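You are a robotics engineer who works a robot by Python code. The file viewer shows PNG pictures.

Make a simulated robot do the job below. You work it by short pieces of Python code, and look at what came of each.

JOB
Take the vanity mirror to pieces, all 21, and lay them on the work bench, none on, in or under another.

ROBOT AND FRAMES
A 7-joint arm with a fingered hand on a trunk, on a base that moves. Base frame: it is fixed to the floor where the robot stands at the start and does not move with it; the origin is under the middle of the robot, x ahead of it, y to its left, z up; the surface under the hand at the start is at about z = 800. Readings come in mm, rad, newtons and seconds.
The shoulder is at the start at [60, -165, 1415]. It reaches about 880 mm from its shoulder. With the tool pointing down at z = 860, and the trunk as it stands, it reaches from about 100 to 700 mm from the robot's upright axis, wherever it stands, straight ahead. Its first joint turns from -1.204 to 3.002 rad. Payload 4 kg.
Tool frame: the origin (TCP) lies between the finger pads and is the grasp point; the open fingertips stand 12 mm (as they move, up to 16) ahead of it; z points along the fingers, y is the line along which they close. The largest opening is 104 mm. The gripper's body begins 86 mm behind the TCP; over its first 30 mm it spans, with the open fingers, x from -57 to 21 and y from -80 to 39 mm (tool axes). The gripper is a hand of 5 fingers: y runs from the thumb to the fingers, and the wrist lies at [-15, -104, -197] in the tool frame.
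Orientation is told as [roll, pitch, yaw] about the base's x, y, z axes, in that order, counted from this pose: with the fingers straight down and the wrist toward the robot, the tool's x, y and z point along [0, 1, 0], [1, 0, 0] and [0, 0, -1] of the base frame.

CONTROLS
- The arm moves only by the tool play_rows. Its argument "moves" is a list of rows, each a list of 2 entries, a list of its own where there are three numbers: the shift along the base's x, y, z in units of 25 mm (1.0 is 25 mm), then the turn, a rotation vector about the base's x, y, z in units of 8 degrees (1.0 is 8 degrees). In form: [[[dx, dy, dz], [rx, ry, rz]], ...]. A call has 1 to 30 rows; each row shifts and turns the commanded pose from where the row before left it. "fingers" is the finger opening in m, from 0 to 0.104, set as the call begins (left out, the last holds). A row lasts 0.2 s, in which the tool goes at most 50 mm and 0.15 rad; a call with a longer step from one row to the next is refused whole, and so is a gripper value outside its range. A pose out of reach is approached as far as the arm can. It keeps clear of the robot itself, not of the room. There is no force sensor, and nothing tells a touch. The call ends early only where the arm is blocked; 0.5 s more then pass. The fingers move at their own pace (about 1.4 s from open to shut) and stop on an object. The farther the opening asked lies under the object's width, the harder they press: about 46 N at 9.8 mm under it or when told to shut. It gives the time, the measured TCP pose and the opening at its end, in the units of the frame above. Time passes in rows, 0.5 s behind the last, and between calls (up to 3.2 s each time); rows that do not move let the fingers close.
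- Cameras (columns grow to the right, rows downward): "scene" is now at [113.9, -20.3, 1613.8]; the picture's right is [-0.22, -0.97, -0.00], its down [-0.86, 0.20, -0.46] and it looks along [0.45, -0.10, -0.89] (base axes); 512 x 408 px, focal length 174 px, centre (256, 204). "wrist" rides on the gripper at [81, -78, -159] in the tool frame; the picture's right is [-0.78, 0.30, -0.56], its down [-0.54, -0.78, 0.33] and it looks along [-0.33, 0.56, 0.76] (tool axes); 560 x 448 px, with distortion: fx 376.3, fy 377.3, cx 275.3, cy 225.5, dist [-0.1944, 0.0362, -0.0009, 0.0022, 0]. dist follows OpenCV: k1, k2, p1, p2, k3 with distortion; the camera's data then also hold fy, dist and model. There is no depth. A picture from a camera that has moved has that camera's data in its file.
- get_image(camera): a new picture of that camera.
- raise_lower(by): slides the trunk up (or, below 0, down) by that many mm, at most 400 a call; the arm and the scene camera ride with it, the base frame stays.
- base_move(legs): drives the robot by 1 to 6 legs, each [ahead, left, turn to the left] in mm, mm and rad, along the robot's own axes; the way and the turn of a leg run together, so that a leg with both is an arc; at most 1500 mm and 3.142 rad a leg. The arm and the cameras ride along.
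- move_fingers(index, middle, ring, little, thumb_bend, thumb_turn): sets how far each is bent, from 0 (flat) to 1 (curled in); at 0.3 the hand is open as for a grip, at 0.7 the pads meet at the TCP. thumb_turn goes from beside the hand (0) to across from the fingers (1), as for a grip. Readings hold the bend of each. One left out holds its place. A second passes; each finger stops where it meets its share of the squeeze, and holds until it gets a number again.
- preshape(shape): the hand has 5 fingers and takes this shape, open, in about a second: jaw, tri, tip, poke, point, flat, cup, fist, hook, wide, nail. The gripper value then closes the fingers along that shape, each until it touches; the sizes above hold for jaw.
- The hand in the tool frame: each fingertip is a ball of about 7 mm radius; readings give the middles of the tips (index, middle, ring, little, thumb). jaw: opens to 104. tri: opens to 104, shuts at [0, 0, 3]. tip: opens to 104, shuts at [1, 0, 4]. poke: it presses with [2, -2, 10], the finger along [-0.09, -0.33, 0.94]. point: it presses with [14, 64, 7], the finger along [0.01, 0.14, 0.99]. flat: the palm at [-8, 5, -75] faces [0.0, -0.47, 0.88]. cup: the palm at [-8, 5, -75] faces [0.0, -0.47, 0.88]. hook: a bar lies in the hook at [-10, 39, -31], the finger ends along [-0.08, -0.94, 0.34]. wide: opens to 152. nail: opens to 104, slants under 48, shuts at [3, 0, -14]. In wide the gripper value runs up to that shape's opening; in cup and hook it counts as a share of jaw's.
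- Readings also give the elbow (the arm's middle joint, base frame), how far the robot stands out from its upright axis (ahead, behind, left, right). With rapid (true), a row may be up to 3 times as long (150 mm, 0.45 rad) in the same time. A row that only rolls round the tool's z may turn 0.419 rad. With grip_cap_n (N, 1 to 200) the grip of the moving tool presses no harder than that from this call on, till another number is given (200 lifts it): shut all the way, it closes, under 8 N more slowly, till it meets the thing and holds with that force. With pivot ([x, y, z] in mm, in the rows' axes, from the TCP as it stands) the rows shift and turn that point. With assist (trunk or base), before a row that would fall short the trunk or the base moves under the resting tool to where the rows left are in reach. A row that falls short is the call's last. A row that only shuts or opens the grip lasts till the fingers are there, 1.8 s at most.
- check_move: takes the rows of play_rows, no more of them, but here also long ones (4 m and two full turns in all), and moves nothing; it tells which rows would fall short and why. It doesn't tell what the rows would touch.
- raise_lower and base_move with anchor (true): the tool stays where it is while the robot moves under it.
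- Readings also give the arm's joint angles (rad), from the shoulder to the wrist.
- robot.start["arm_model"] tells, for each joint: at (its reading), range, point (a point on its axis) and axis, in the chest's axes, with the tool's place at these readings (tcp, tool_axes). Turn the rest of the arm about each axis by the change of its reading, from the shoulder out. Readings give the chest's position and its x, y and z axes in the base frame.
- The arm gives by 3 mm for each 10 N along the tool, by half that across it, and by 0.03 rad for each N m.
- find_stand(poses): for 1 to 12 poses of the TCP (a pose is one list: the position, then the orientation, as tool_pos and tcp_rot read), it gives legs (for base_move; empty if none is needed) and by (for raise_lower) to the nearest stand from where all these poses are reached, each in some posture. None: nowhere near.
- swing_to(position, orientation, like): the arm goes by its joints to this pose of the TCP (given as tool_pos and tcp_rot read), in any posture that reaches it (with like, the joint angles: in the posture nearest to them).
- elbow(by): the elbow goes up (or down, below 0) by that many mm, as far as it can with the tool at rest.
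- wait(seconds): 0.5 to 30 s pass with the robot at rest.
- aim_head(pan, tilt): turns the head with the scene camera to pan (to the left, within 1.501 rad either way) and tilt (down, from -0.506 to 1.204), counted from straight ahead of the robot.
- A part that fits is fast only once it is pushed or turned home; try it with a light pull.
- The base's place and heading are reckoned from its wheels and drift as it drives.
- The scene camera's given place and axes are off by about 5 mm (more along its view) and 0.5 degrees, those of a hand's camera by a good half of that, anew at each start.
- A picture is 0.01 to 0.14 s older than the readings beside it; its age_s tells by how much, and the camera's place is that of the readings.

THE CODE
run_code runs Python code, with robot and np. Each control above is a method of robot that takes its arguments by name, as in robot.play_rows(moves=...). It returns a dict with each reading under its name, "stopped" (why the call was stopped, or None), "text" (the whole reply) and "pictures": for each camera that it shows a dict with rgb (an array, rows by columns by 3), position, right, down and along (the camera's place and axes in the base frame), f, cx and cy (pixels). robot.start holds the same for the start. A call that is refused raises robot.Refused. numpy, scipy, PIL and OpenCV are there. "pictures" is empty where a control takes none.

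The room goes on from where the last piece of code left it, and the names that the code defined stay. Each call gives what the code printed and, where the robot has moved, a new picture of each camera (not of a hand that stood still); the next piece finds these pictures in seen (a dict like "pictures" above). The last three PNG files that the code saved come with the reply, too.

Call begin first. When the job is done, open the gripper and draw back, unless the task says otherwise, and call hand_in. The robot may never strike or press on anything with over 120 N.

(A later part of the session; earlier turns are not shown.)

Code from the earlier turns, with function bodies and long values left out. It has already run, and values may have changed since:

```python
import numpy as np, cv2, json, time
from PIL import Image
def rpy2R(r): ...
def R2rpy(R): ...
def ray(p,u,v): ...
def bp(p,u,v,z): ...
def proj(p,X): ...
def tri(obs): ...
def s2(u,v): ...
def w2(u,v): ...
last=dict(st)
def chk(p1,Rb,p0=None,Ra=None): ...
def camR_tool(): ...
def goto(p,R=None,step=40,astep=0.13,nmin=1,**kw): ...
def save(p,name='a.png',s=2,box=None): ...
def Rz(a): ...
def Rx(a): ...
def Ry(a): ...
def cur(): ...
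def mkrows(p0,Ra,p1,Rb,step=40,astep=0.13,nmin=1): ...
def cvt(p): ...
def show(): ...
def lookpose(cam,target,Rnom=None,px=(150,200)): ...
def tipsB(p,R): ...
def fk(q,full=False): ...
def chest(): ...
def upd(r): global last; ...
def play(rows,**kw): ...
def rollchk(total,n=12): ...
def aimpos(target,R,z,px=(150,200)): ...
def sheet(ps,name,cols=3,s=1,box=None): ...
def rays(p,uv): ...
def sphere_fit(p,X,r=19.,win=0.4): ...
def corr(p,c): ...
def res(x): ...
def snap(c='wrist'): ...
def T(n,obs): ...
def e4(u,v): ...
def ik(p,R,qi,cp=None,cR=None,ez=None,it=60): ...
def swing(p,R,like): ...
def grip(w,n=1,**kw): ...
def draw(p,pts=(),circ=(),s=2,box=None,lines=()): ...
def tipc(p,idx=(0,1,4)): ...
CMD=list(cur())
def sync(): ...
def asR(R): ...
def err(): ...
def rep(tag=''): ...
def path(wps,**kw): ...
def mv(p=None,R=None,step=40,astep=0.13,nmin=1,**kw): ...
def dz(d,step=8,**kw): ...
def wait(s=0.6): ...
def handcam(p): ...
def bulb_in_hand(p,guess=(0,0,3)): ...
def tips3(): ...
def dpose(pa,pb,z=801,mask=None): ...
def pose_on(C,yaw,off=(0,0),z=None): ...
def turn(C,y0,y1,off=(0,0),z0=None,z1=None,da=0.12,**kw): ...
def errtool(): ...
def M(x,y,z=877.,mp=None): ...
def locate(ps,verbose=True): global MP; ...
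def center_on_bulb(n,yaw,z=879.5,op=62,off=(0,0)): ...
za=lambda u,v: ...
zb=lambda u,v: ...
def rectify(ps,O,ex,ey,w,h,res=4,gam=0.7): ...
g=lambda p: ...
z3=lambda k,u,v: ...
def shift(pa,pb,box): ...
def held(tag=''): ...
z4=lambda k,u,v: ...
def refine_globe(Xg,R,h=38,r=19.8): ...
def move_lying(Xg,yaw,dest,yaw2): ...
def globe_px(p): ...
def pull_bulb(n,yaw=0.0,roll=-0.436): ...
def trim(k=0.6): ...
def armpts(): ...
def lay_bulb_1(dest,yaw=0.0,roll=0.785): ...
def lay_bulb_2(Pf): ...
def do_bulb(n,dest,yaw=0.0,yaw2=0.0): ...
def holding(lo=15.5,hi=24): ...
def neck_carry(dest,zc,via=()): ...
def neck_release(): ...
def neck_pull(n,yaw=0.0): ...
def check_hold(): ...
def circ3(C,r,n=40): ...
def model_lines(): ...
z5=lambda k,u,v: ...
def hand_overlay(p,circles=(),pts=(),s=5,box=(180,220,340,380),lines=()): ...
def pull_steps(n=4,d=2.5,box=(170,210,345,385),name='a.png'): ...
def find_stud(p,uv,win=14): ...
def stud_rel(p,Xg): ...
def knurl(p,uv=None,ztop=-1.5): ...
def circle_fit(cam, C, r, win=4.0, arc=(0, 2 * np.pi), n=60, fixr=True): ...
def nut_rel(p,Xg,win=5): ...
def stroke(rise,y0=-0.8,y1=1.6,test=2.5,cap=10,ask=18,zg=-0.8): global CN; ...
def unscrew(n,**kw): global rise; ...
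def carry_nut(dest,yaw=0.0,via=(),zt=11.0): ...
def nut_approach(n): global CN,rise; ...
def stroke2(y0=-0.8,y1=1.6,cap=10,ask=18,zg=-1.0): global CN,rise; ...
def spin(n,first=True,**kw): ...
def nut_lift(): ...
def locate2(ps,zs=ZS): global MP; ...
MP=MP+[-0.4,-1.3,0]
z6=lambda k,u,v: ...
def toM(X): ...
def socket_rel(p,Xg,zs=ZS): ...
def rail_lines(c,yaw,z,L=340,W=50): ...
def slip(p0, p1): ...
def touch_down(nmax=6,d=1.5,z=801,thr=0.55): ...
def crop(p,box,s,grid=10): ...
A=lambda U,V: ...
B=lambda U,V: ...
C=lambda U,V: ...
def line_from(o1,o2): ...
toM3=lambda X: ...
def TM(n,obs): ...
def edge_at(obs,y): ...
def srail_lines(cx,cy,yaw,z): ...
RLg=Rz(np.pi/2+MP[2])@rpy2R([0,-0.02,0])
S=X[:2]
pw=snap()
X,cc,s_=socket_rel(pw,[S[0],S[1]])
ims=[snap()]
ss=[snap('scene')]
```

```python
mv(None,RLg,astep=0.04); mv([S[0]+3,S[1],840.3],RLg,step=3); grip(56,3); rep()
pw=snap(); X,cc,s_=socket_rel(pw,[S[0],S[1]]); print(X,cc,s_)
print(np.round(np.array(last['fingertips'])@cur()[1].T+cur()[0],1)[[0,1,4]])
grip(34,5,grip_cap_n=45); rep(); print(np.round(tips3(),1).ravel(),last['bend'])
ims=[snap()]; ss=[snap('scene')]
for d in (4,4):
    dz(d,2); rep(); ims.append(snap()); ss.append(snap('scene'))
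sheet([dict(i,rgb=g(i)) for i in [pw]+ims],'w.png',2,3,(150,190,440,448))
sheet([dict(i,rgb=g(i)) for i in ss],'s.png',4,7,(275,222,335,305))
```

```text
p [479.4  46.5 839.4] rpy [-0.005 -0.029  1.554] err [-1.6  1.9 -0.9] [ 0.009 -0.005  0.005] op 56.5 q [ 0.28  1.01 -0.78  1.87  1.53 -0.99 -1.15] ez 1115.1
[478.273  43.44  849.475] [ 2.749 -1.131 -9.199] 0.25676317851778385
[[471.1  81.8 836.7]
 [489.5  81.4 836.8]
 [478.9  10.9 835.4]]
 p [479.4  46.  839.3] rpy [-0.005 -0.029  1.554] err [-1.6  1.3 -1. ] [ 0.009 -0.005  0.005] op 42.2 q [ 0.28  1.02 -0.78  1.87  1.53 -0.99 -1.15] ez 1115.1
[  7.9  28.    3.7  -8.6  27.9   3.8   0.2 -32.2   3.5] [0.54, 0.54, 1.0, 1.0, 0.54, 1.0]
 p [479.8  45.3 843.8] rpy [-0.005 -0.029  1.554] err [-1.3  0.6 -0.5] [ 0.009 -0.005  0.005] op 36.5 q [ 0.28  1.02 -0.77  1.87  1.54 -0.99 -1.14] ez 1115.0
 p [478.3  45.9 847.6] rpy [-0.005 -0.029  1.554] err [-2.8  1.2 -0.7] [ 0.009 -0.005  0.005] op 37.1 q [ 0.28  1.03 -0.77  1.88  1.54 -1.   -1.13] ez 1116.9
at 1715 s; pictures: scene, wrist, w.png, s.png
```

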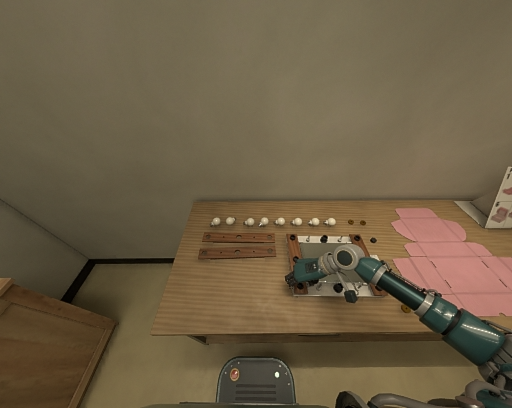

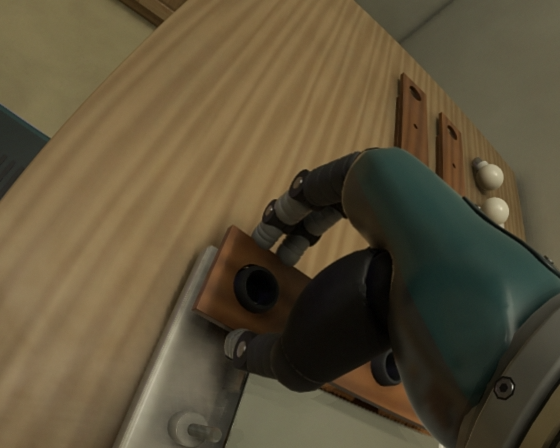

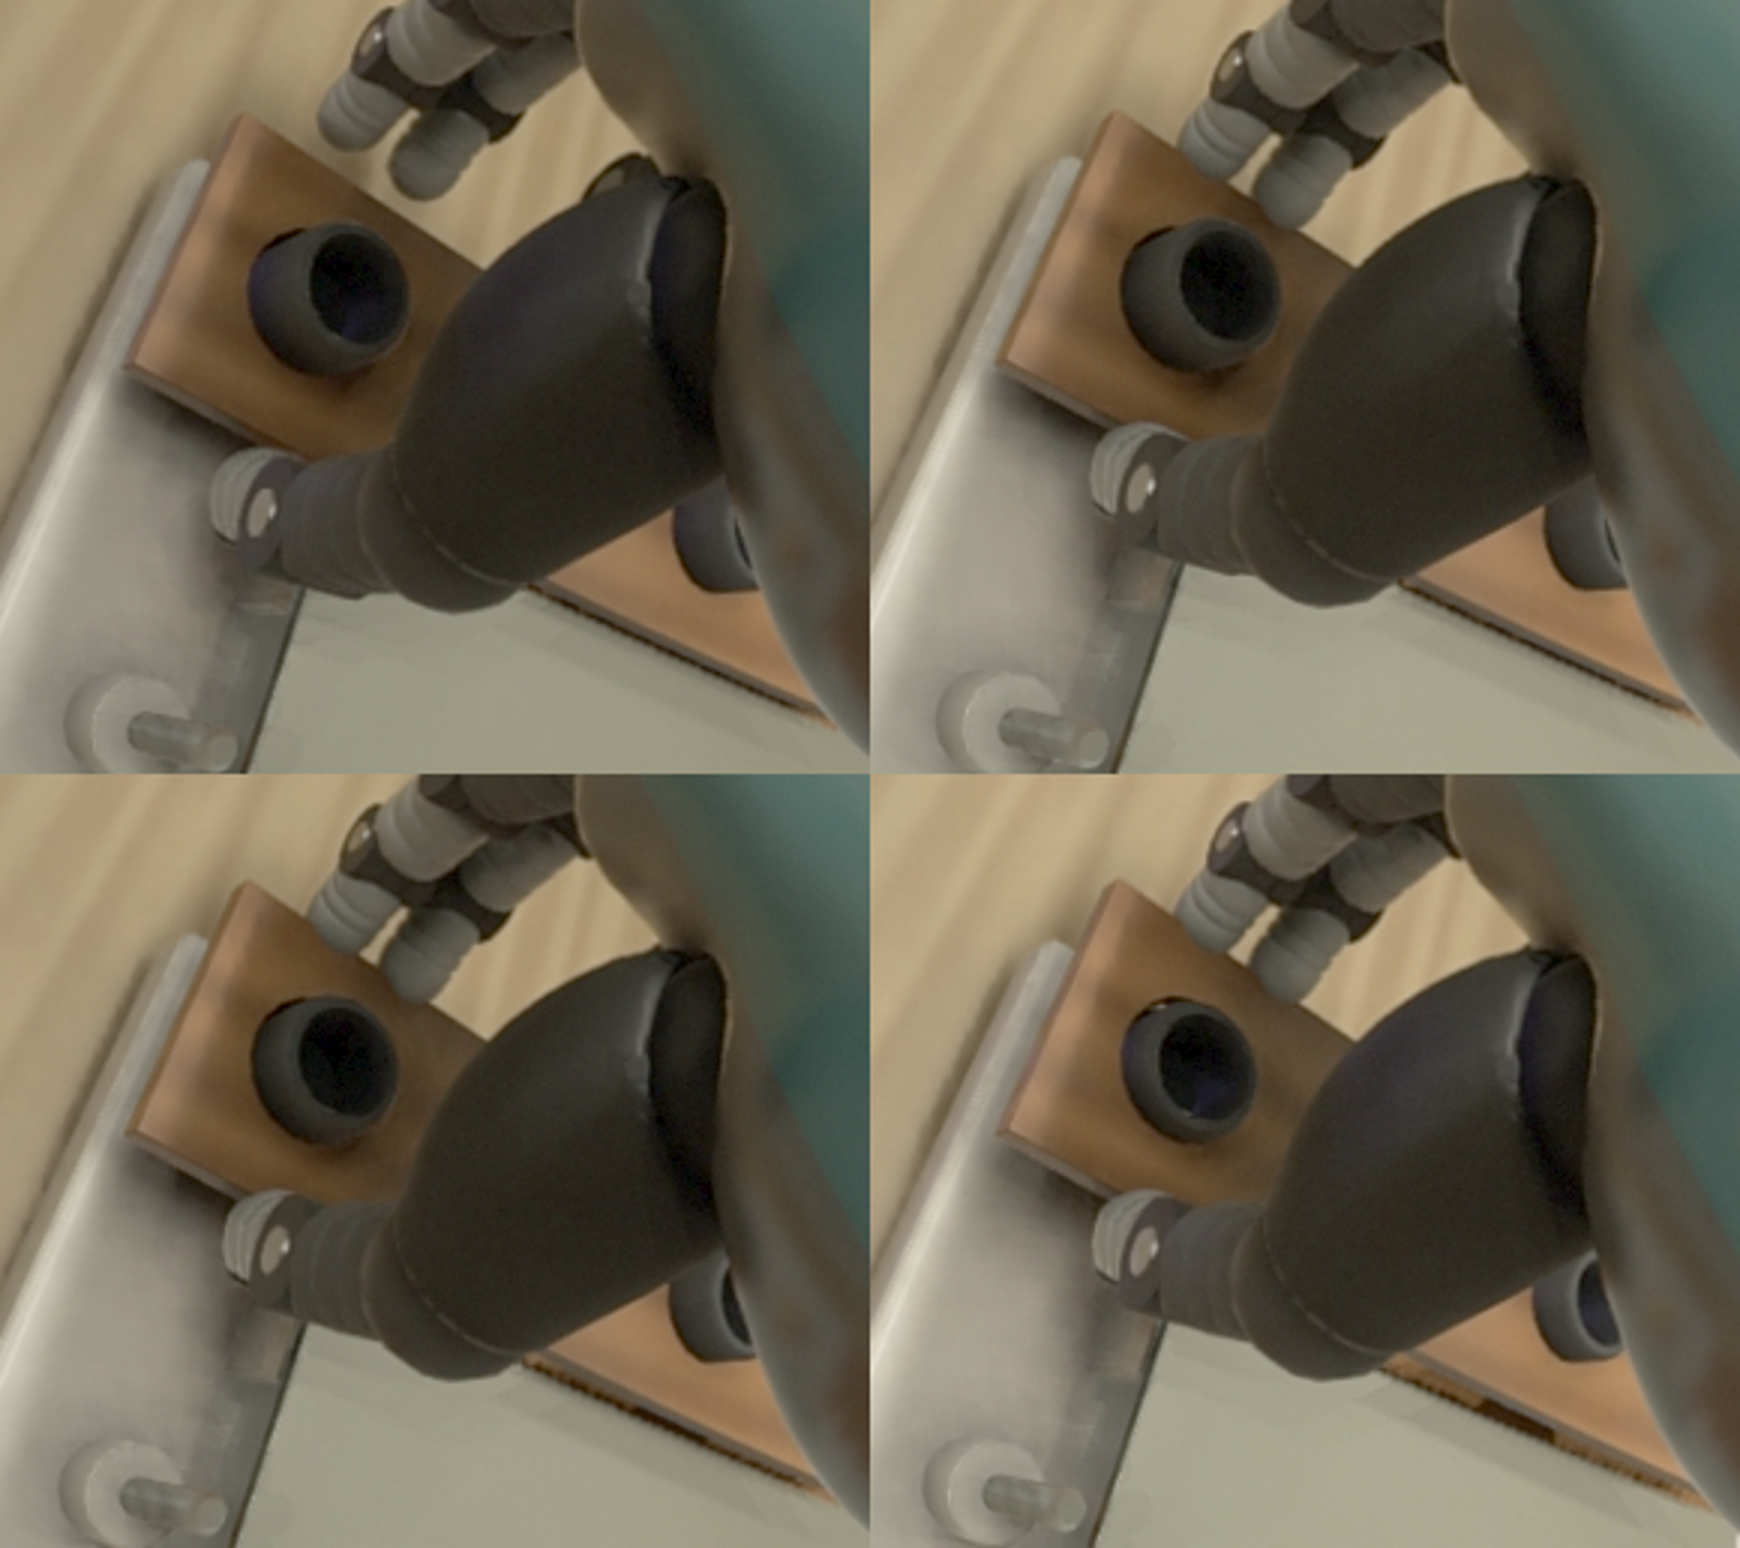

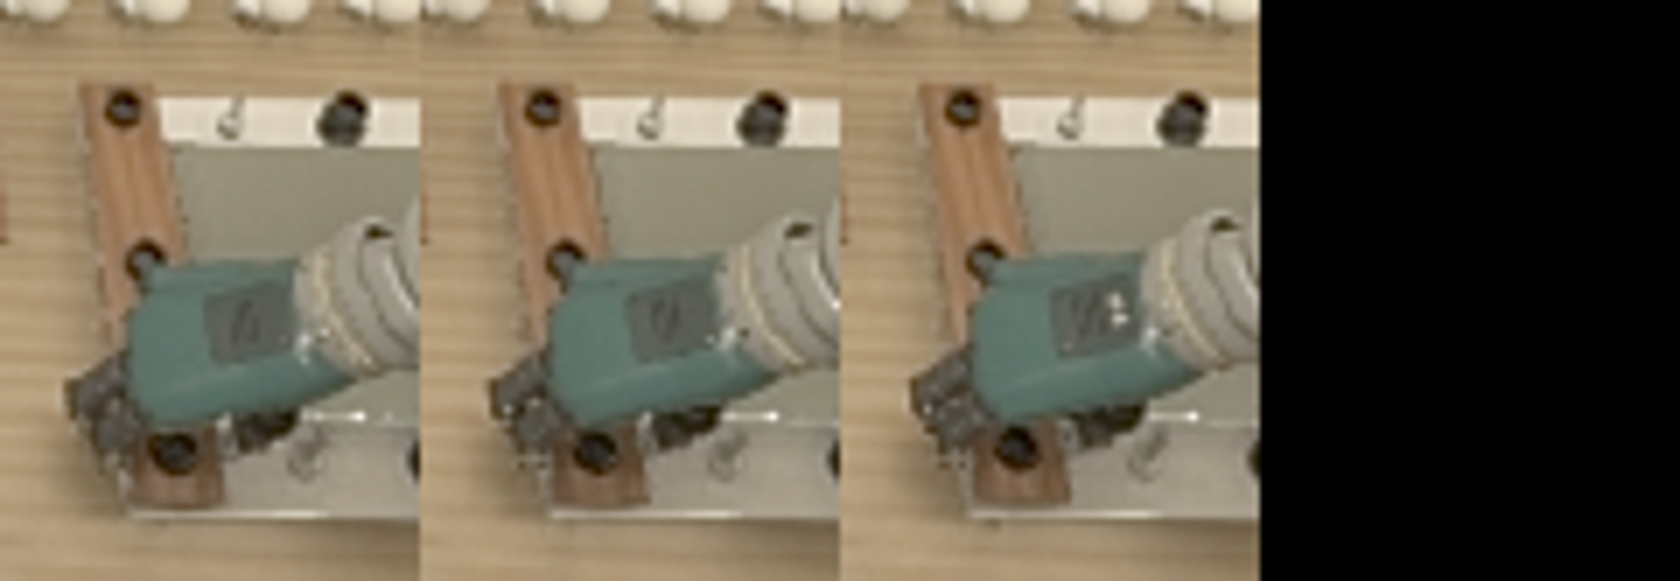

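```python
dz(-7.5,2.5); grip(56,4); 
mv([S[0]+3.5,S[1]-1.2,838.0],RLg); rep()
print(np.round(np.array(last['fingertips'])@cur()[1].T+cur()[0],1)[[0,1,4]].ravel())
grip(35,8,grip_cap_n=40); rep(); print(np.round(tips3(),1).ravel(),last['bend'])
ims=[snap()]
mv(CMD[0]+[0.5,0,11],Ry(0.05)@RLg,step=2); rep(); ims.append(snap())
sheet([dict(i,rgb=g(i)) for i in ims],'w.png',2,6,(185,200,335,370))
```

```text
p [481.3  43.6 836.5] rpy [-0.005 -0.029  1.554] err [-0.2  0.1 -1.5] [ 0.009 -0.005  0.005] op 56.8 q [ 0.27  1.01 -0.78  1.85  1.54 -0.99 -1.17] ez 1112.7
[473.2  79.8 833.2 490.8  78.9 833.7 481.3   7.9 832.6]
 p [481.1  43.8 836.5] rpy [-0.005 -0.029  1.554] err [-0.4  0.3 -1.5] [ 0.009 -0.005  0.005] op 37.6 q [ 0.27  1.01 -0.78  1.85  1.54 -0.99 -1.16] ez 1112.7
[  8.   28.5   4.3  -7.5  28.8   4.   -0.4 -29.9   3.1] [0.53, 0.54, 1.0, 1.0, 0.55, 1.0]
 p [480.2  45.  846.8] rpy [ 0.043 -0.027  1.552] err [-1.9  1.5 -2.2] [ 0.008 -0.007  0.004] op 40.0 q [ 0.31  1.01 -0.77  1.85  1.57 -1.05 -1.13] ez 1115.3
at 1723 s; pictures: scene, wrist, w.png
```

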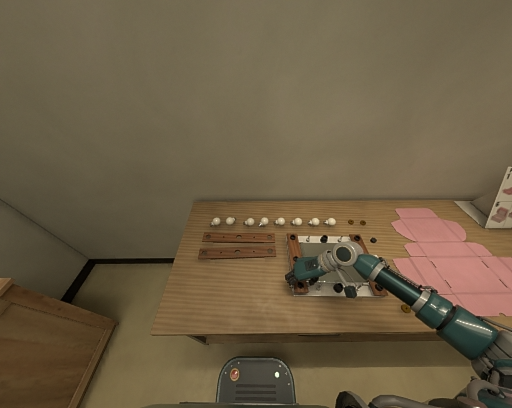

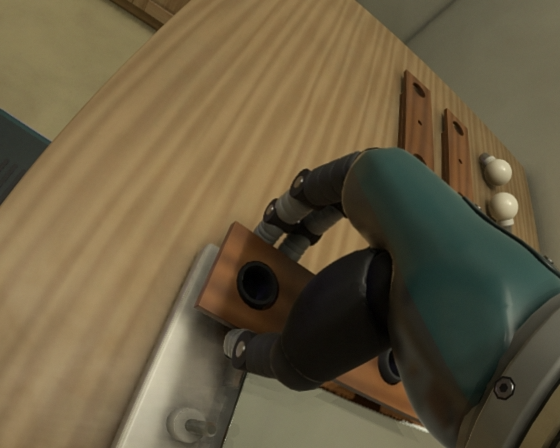

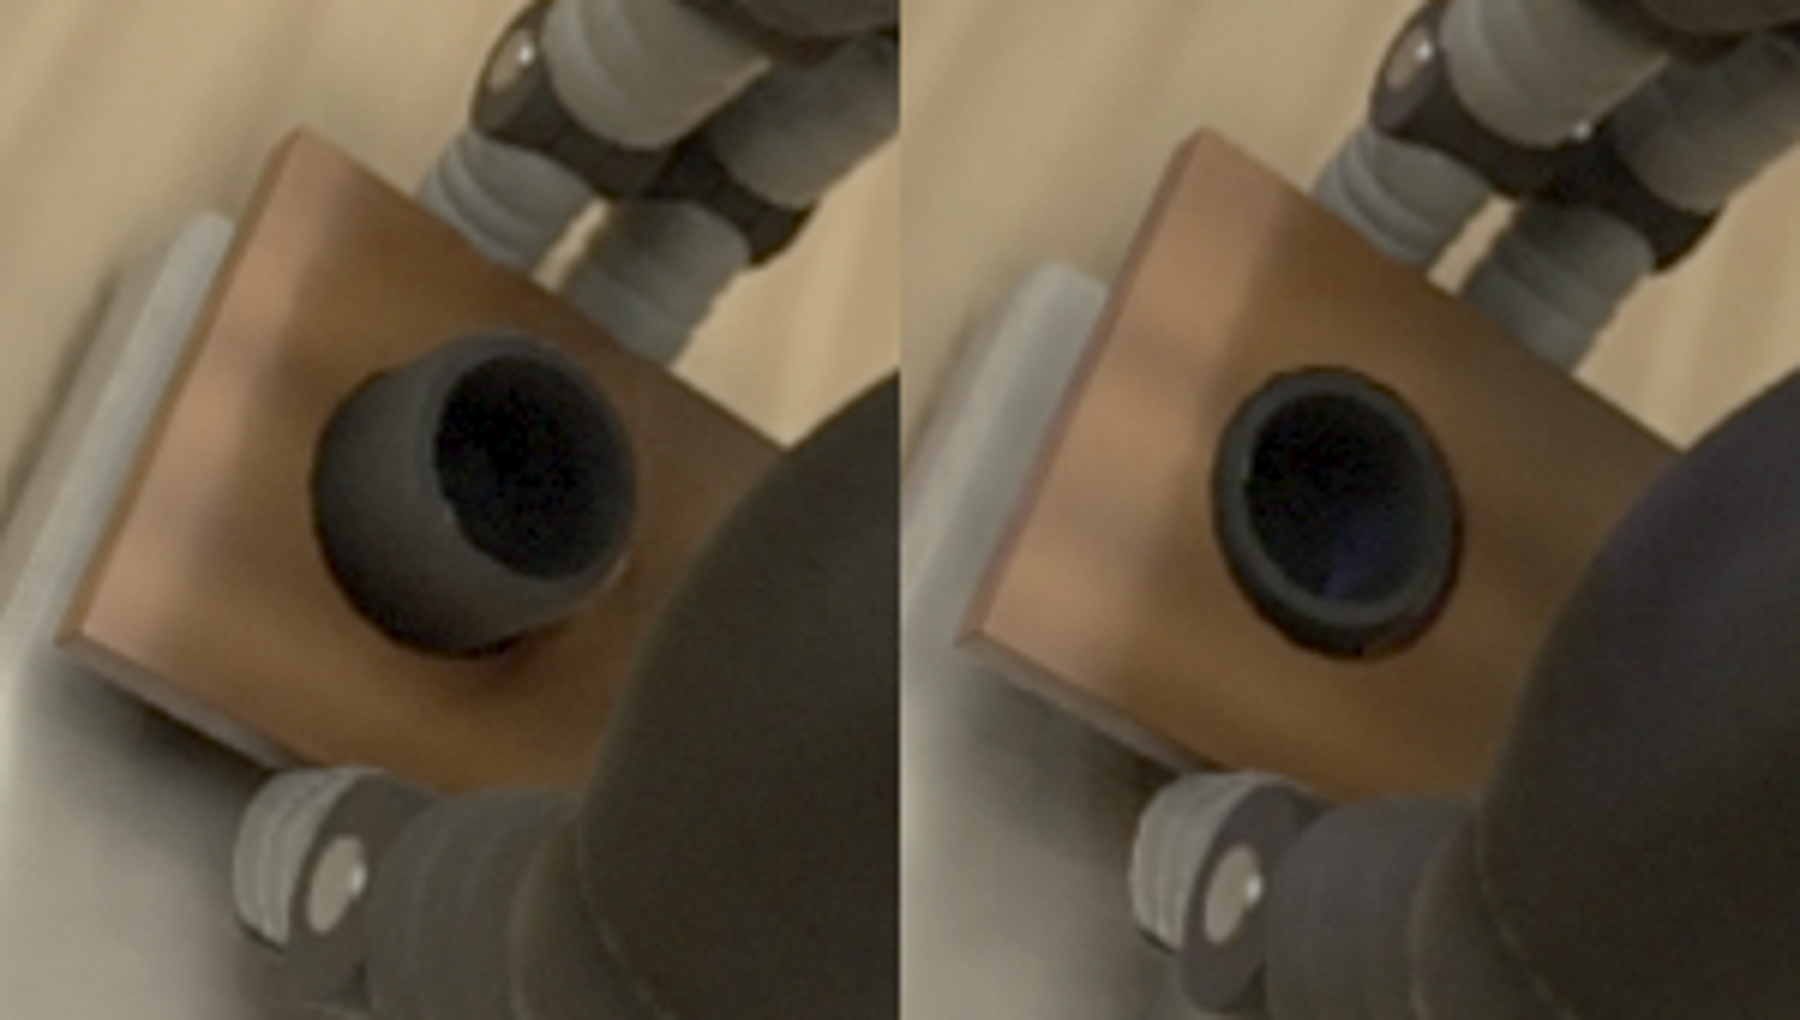

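```python
ims=[ims[-1]]; ss=[snap('scene')]
for a in (0.0,-0.03):
    mv(None,Ry(a)@RLg,astep=0.03); rep(); ims.append(snap()); ss.append(snap('scene'))
wait(2); ims.append(snap()); ss.append(snap('scene'))
sheet([dict(i,rgb=g(i)) for i in ims],'w.png',2,3,(150,190,440,448))
sheet([dict(i,rgb=g(i)) for i in ss],'s.png',4,7,(275,222,335,305))
```

```text
p [479.6  45.1 846.9] rpy [-0.008 -0.026  1.553] err [-2.4  1.6 -2.1] [ 0.006 -0.008  0.004] op 39.3 q [ 0.28  1.03 -0.77  1.88  1.54 -1.   -1.14] ez 1118.8
 p [479.7  44.9 846.6] rpy [-0.033 -0.03   1.554] err [-2.4  1.4 -2.4] [ 0.009 -0.003  0.004] op 39.5 q [ 0.27  1.04 -0.76  1.9   1.53 -0.97 -1.15] ez 1120.4
at 1727 s; pictures: scene, wrist, w.png, s.png
```

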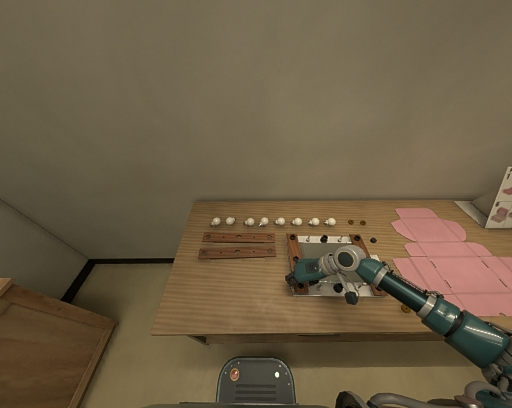

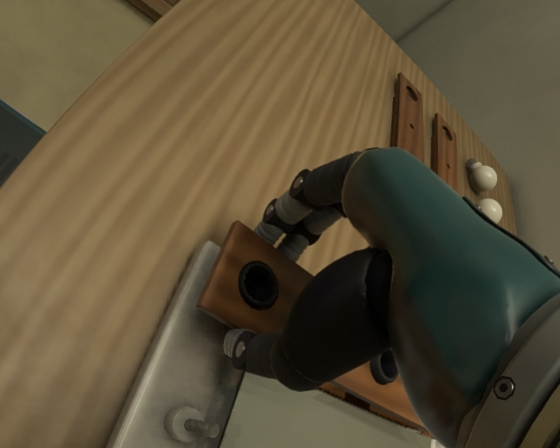

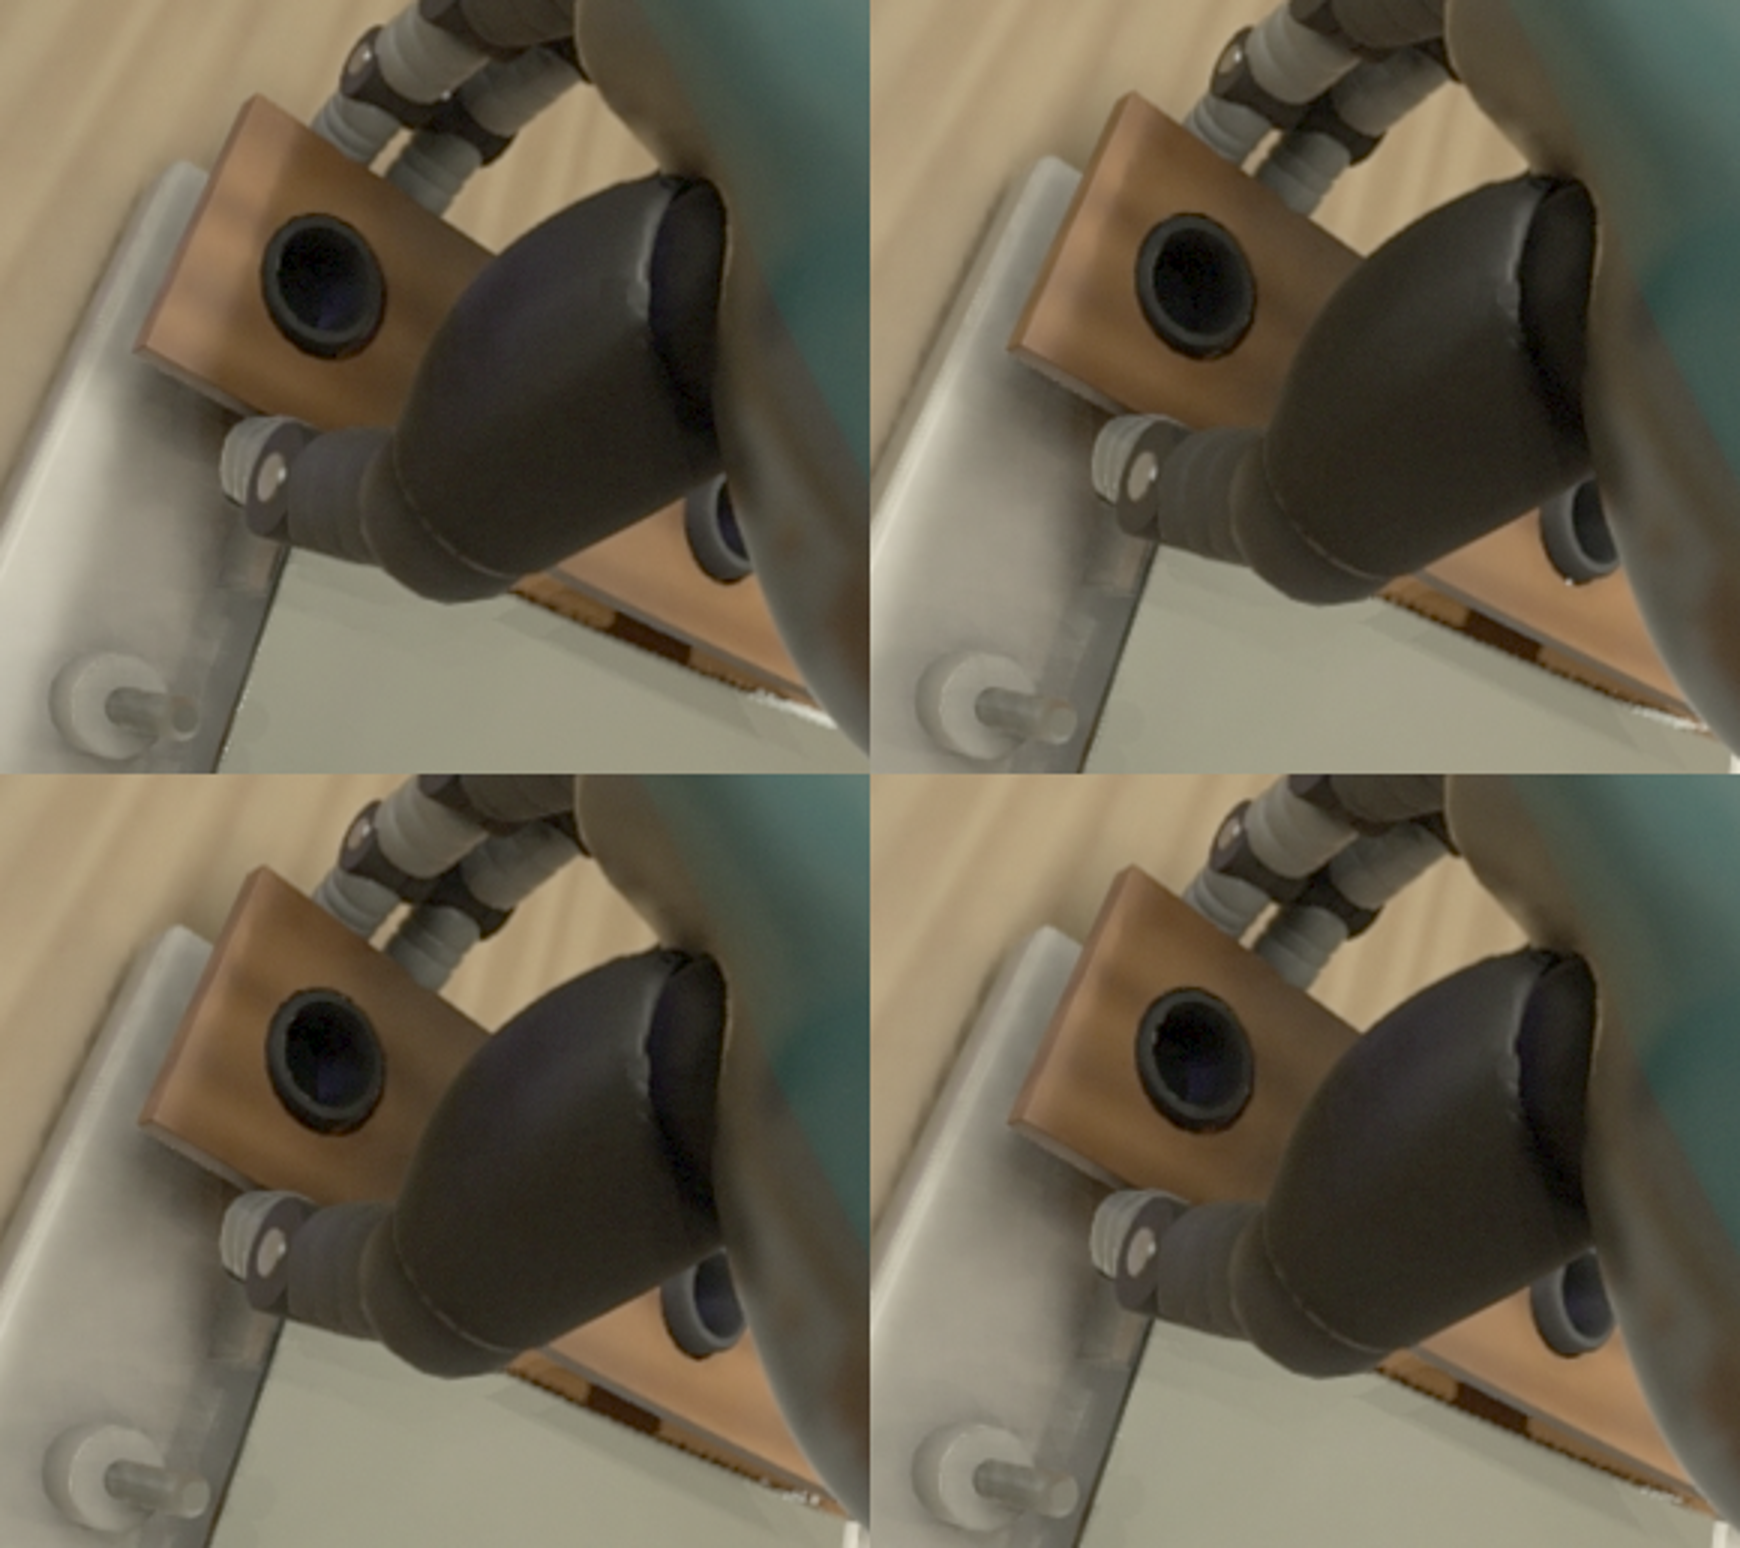

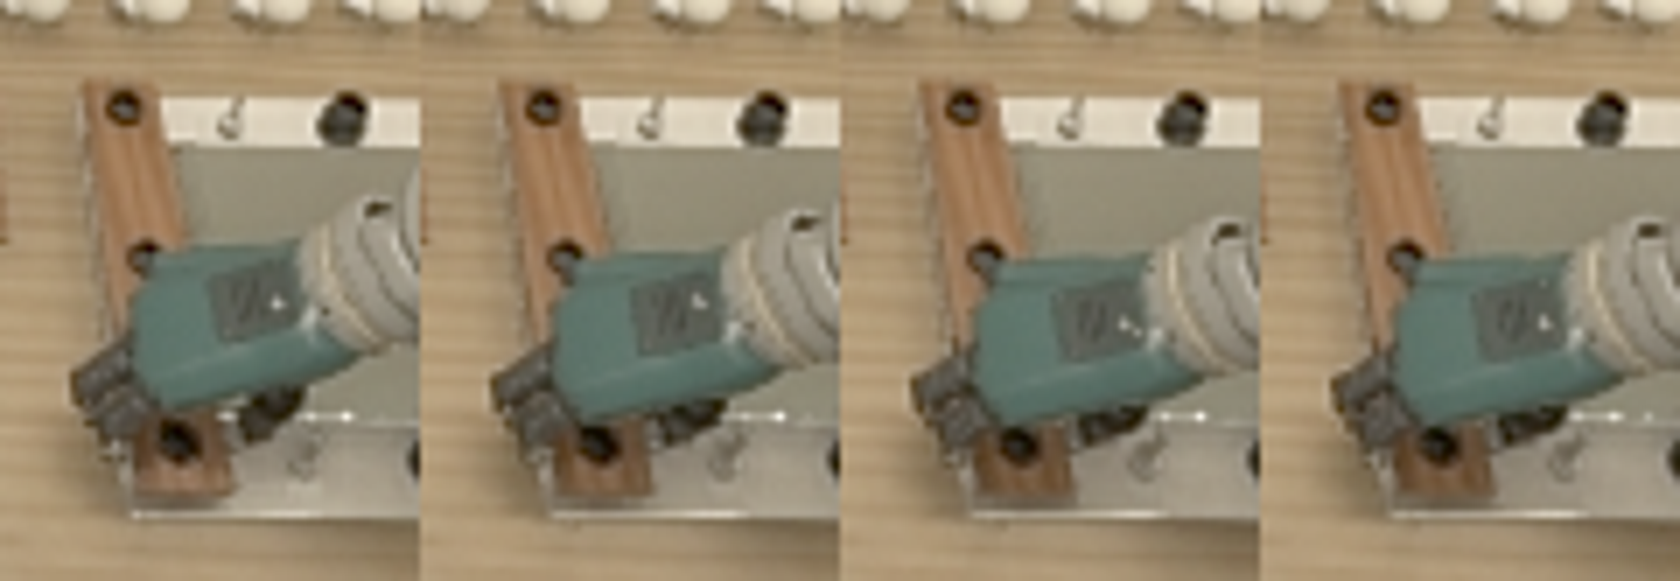

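```python
mv(CMD[0]+[-0.5,0,-10.5],RLg,step=3); grip(62,4,grip_cap_n=20); dz(40,10)
RLm=Rz(np.pi/2+MP[2])@rpy2R([0,0.07,0])
c=M(0,145,0)[:2]+[-1,0]
mv([c[0],c[1],878],RLm,step=25); mv([c[0],c[1],858],RLm,step=8); rep()
pw=snap(); X,cc,s_=socket_rel(pw,c); print(X,cc,s_)
S=X[:2]
mv([S[0],S[1],844],RLm,step=5); rep()
pw=snap(); X,cc,s_=socket_rel(pw,S); print(X,cc,s_)
pb=touch_down(5,1.2,z=820,thr=0.45)
print(np.round(np.array(last['fingertips'])@cur()[1].T+cur()[0],1)[[0,1,4]].ravel())
Image.fromarray(crop(pb,(150,170,380,400),6)).save('w.png')
```

```text
p [581.5  43.7 855.1] rpy [-0.006  0.065  1.557] err [-1.5  0.8 -2.9] [ 0.005 -0.006  0.008] op 63.5 q [ 0.56  0.81 -0.81  1.59  1.46 -1.22 -1.14] ez 1096.7
[583.563  44.168 849.413] [-0.5    1.845  8.479] 0.23590437728298555
 p [583.   43.1 842.8] rpy [-0.006  0.066  1.557] err [-0.6 -1.1 -1.2] [ 0.004 -0.006  0.008] op 63.5 q [ 0.55  0.8  -0.81  1.56  1.45 -1.2  -1.16] ez 1085.5
[582.568  44.439 849.483] [ 1.    -0.135 -5.487] 0.18103395030939895
  842.8 [582.2  43.6 840.4] (array([ 0.02, -0.03, -1.59]), array([ 0.6, -0.1, -0.1]))
  841.6 [582.7  44.7 838.5] (array([ 0.05,  1.01, -0.5 ]), array([-0.6, -0. , -0.2]))
  840.4 [582.6  44.9 838.3] (array([-0.02,  0.19,  0.11]), array([-5.3, -0.4, -0.1]))
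[574.4  82.5 832.1 591.7  82.1 831.6 582.5   5.4 838.2]
at 1736 s; pictures: scene, wrist, w.png
```

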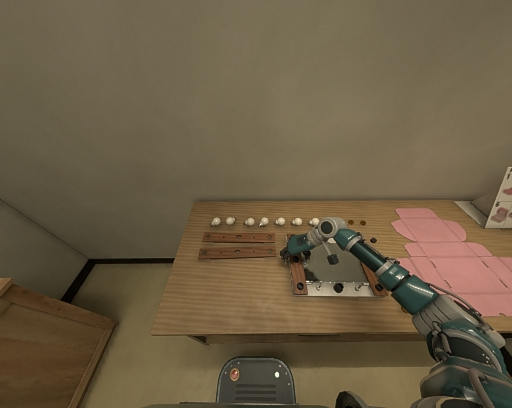

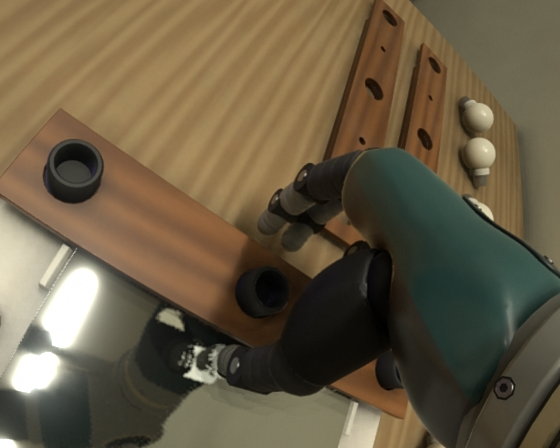

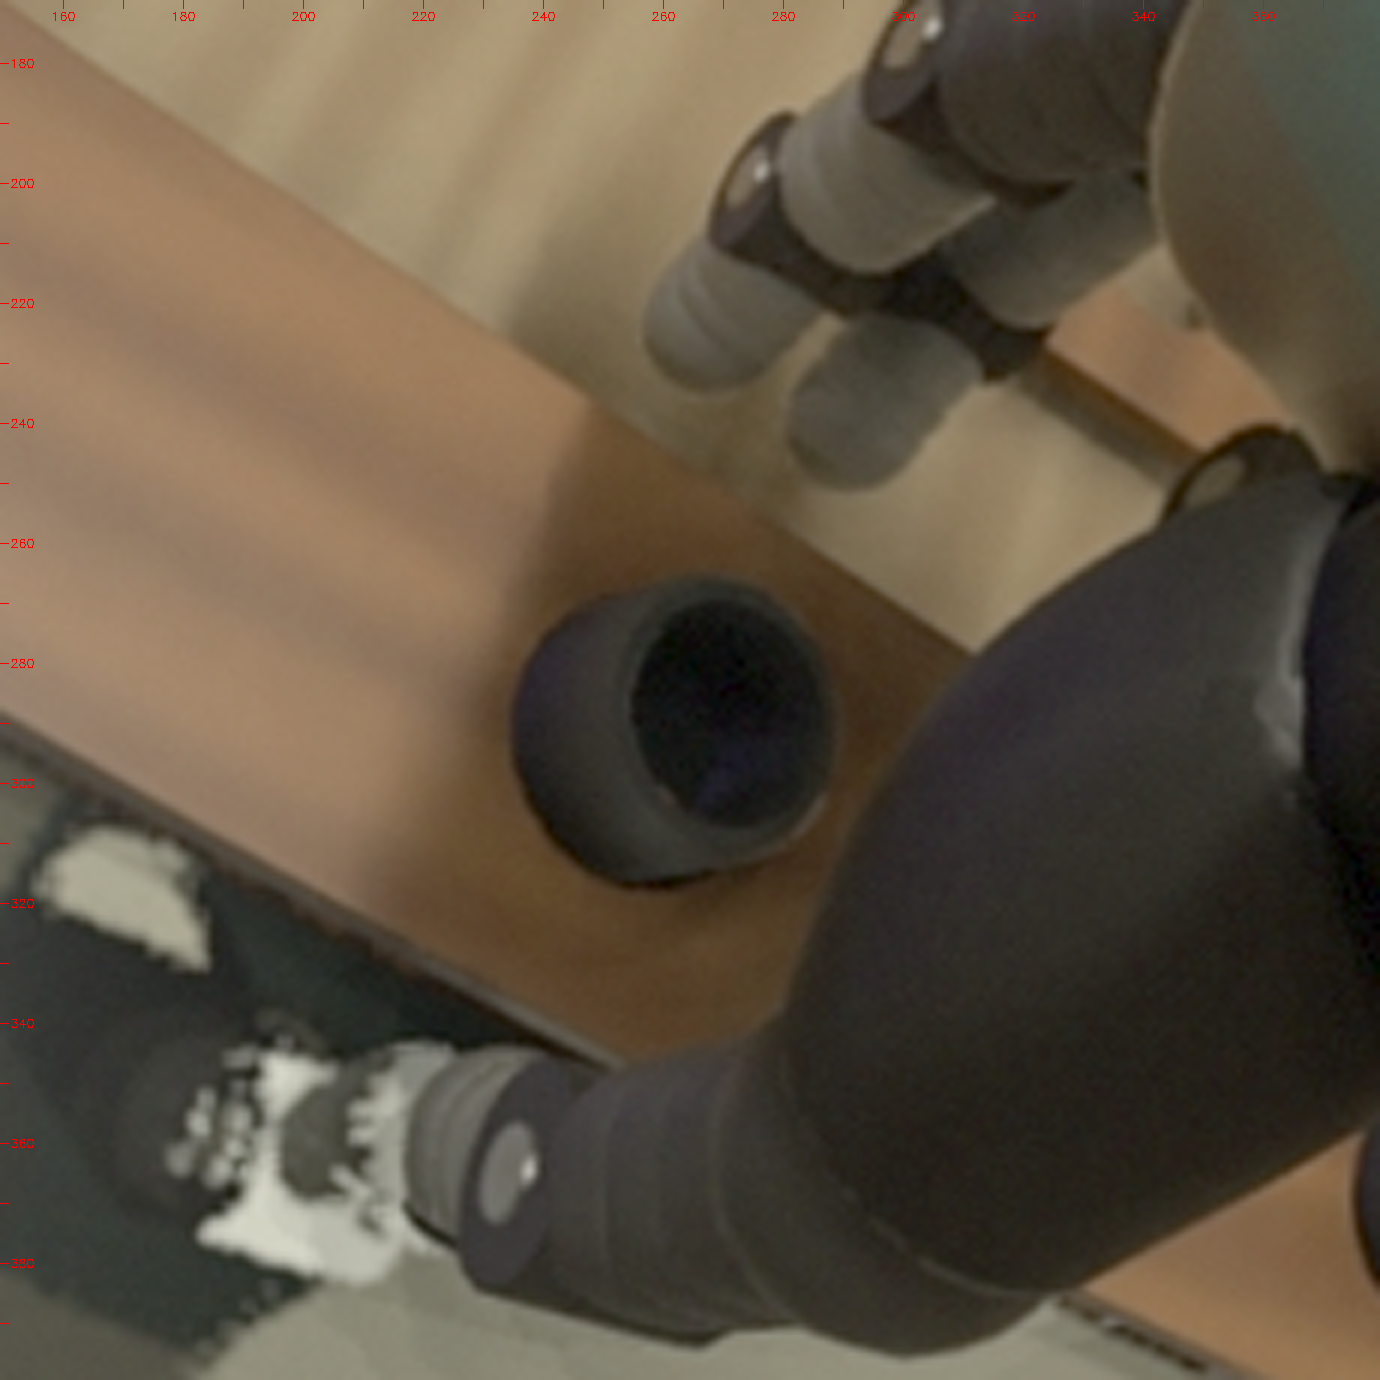

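```python
dz(0.9); grip(42,6,grip_cap_n=14); rep(); print(np.round(tips3(),1).ravel())
ims=[snap()]
for d in (2.5,2,2):
    dz(d,1); rep(); ims.append(snap())
sheet([dict(i,rgb=g(i)) for i in ims],'w.png',2,2.05,(0,100,440,448))
```

```text
p [582.1  43.8 840.4] rpy [-0.004  0.064  1.556] err [-1.5 -0.3 -0.9] [ 0.006 -0.004  0.007] op 42.4 q [ 0.55  0.79 -0.82  1.56  1.45 -1.2  -1.16] ez 1088.3
[  8.8  26.7   4.4  -8.7  27.1   3.7  -0.1 -33.4   3.2]
 p [581.8  45.8 843.7] rpy [-0.008  0.067  1.556] err [-1.7  1.6 -0.1] [ 0.003 -0.008  0.008] op 40.9 q [ 0.55  0.79 -0.82  1.56  1.45 -1.2  -1.16] ez 1091.4
 p [582.1  46.  844.4] rpy [-0.006  0.066  1.557] err [-1.5  1.8 -1.4] [ 0.004 -0.006  0.008] op 41.6 q [ 0.55  0.8  -0.81  1.57  1.45 -1.2  -1.15] ez 1091.3
 p [582.2  44.9 844.6] rpy [-0.006  0.066  1.557] err [-1.3  0.8 -3.2] [ 0.004 -0.006  0.008] op 40.9 q [ 0.55  0.8  -0.81  1.57  1.45 -1.2  -1.15] ez 1091.4
at 1742 s; pictures: scene, wrist, w.png
```

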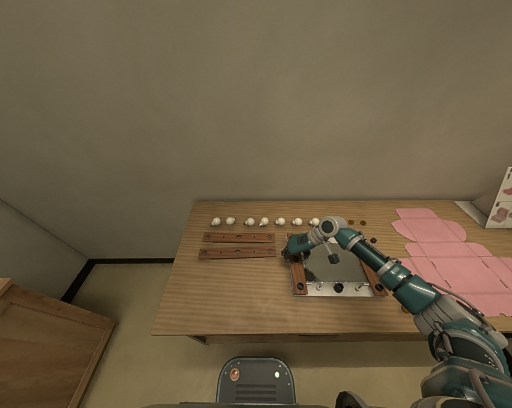

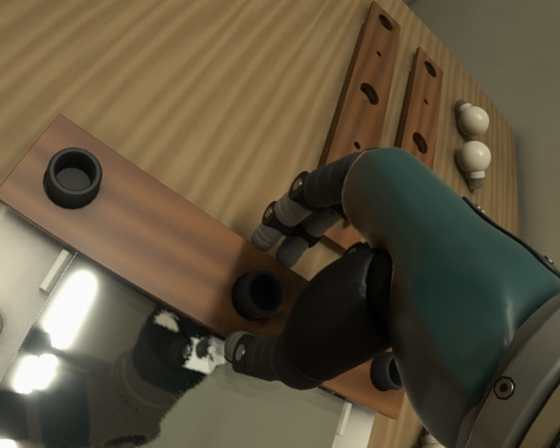

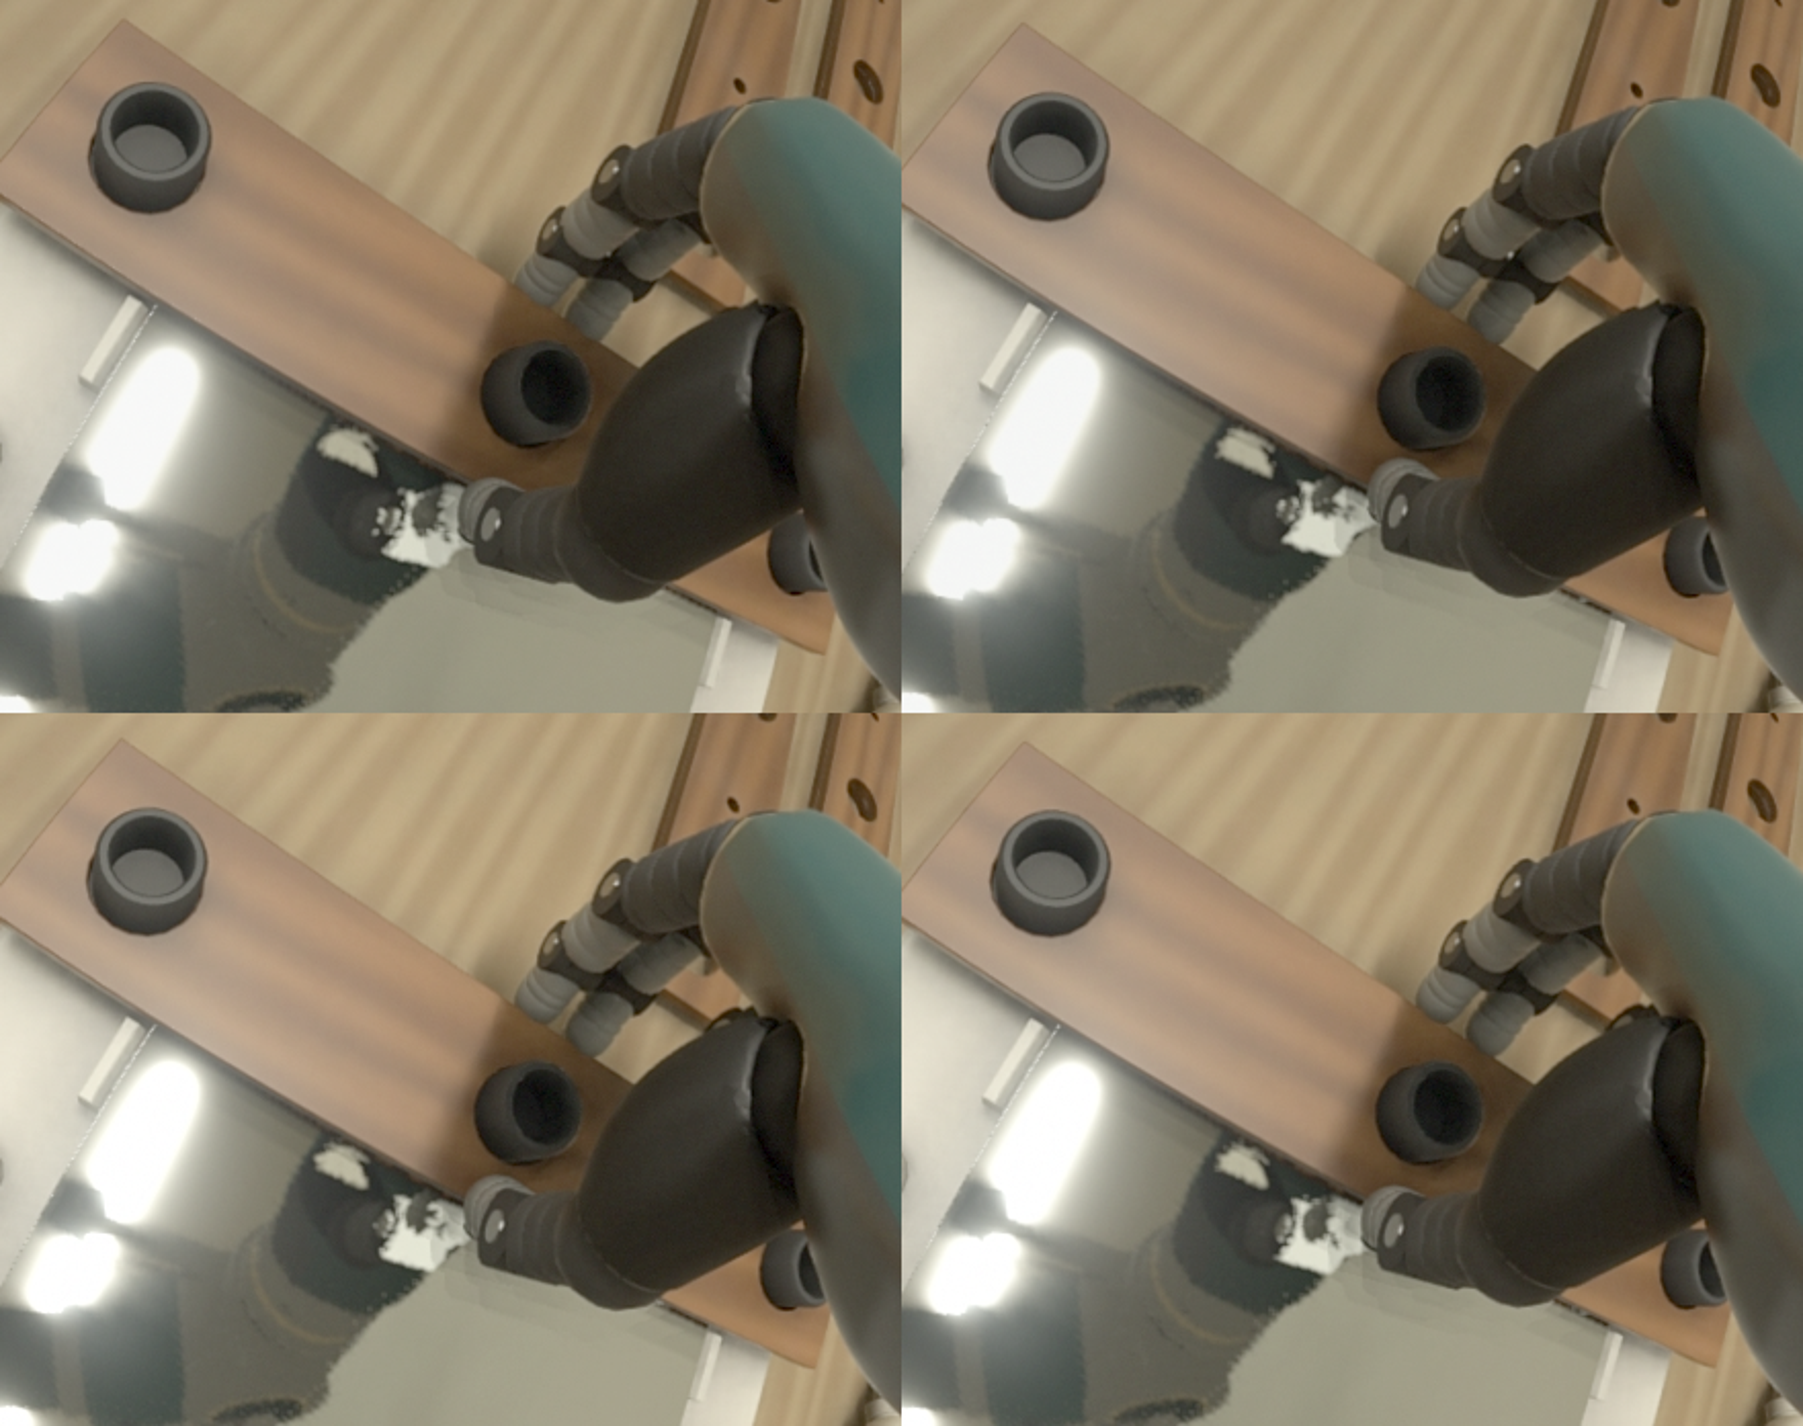

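```python
grip(62,4,grip_cap_n=20); dz(34,10)
c=M(-105,145,0)[:2]+[-1,0]
mv([c[0]+3,c[1],878],RLg,step=25); mv([c[0]+3,c[1],858],RLg,step=8); rep()
pw=snap(); X,cc,s_=socket_rel(pw,c); print(X,cc,s_)
S=X[:2]
mv([S[0]+3,S[1],839.0],RLg,step=5); rep()
pw=snap(); X,cc,s_=socket_rel(pw,S); print(X,cc,s_)
print(np.round(np.array(last['fingertips'])@cur()[1].T+cur()[0],1)[[0,1,4]].ravel())
Image.fromarray(crop(pw,(150,170,380,400),5)).save('w.png')
```

```text
p [479.9  44.4 856.1] rpy [ 0.    -0.021  1.555] err [-1.2 -0.8 -1.9] [ 0.001 -0.     0.006] op 62.8 q [ 0.29  1.04 -0.76  1.9   1.54 -1.02 -1.11] ez 1119.5
[478.343  46.713 849.53 ] [2.749 1.265 8.497] 0.23031057183961268
 p [480.4  45.7 836.1] rpy [ 0.002 -0.021  1.555] err [-0.9 -1.  -2.9] [0.001 0.002 0.006] op 62.8 q [ 0.28  1.   -0.78  1.86  1.52 -1.   -1.15] ez 1113.7
[479.354  47.191 849.51 ] [  1.999   0.645 -10.499] 0.27201997386562465
[471.5  84.2 832.9 488.5  84.  833.1 479.8   6.9 831.7]
at 1748 s; pictures: scene, wrist, w.png
```

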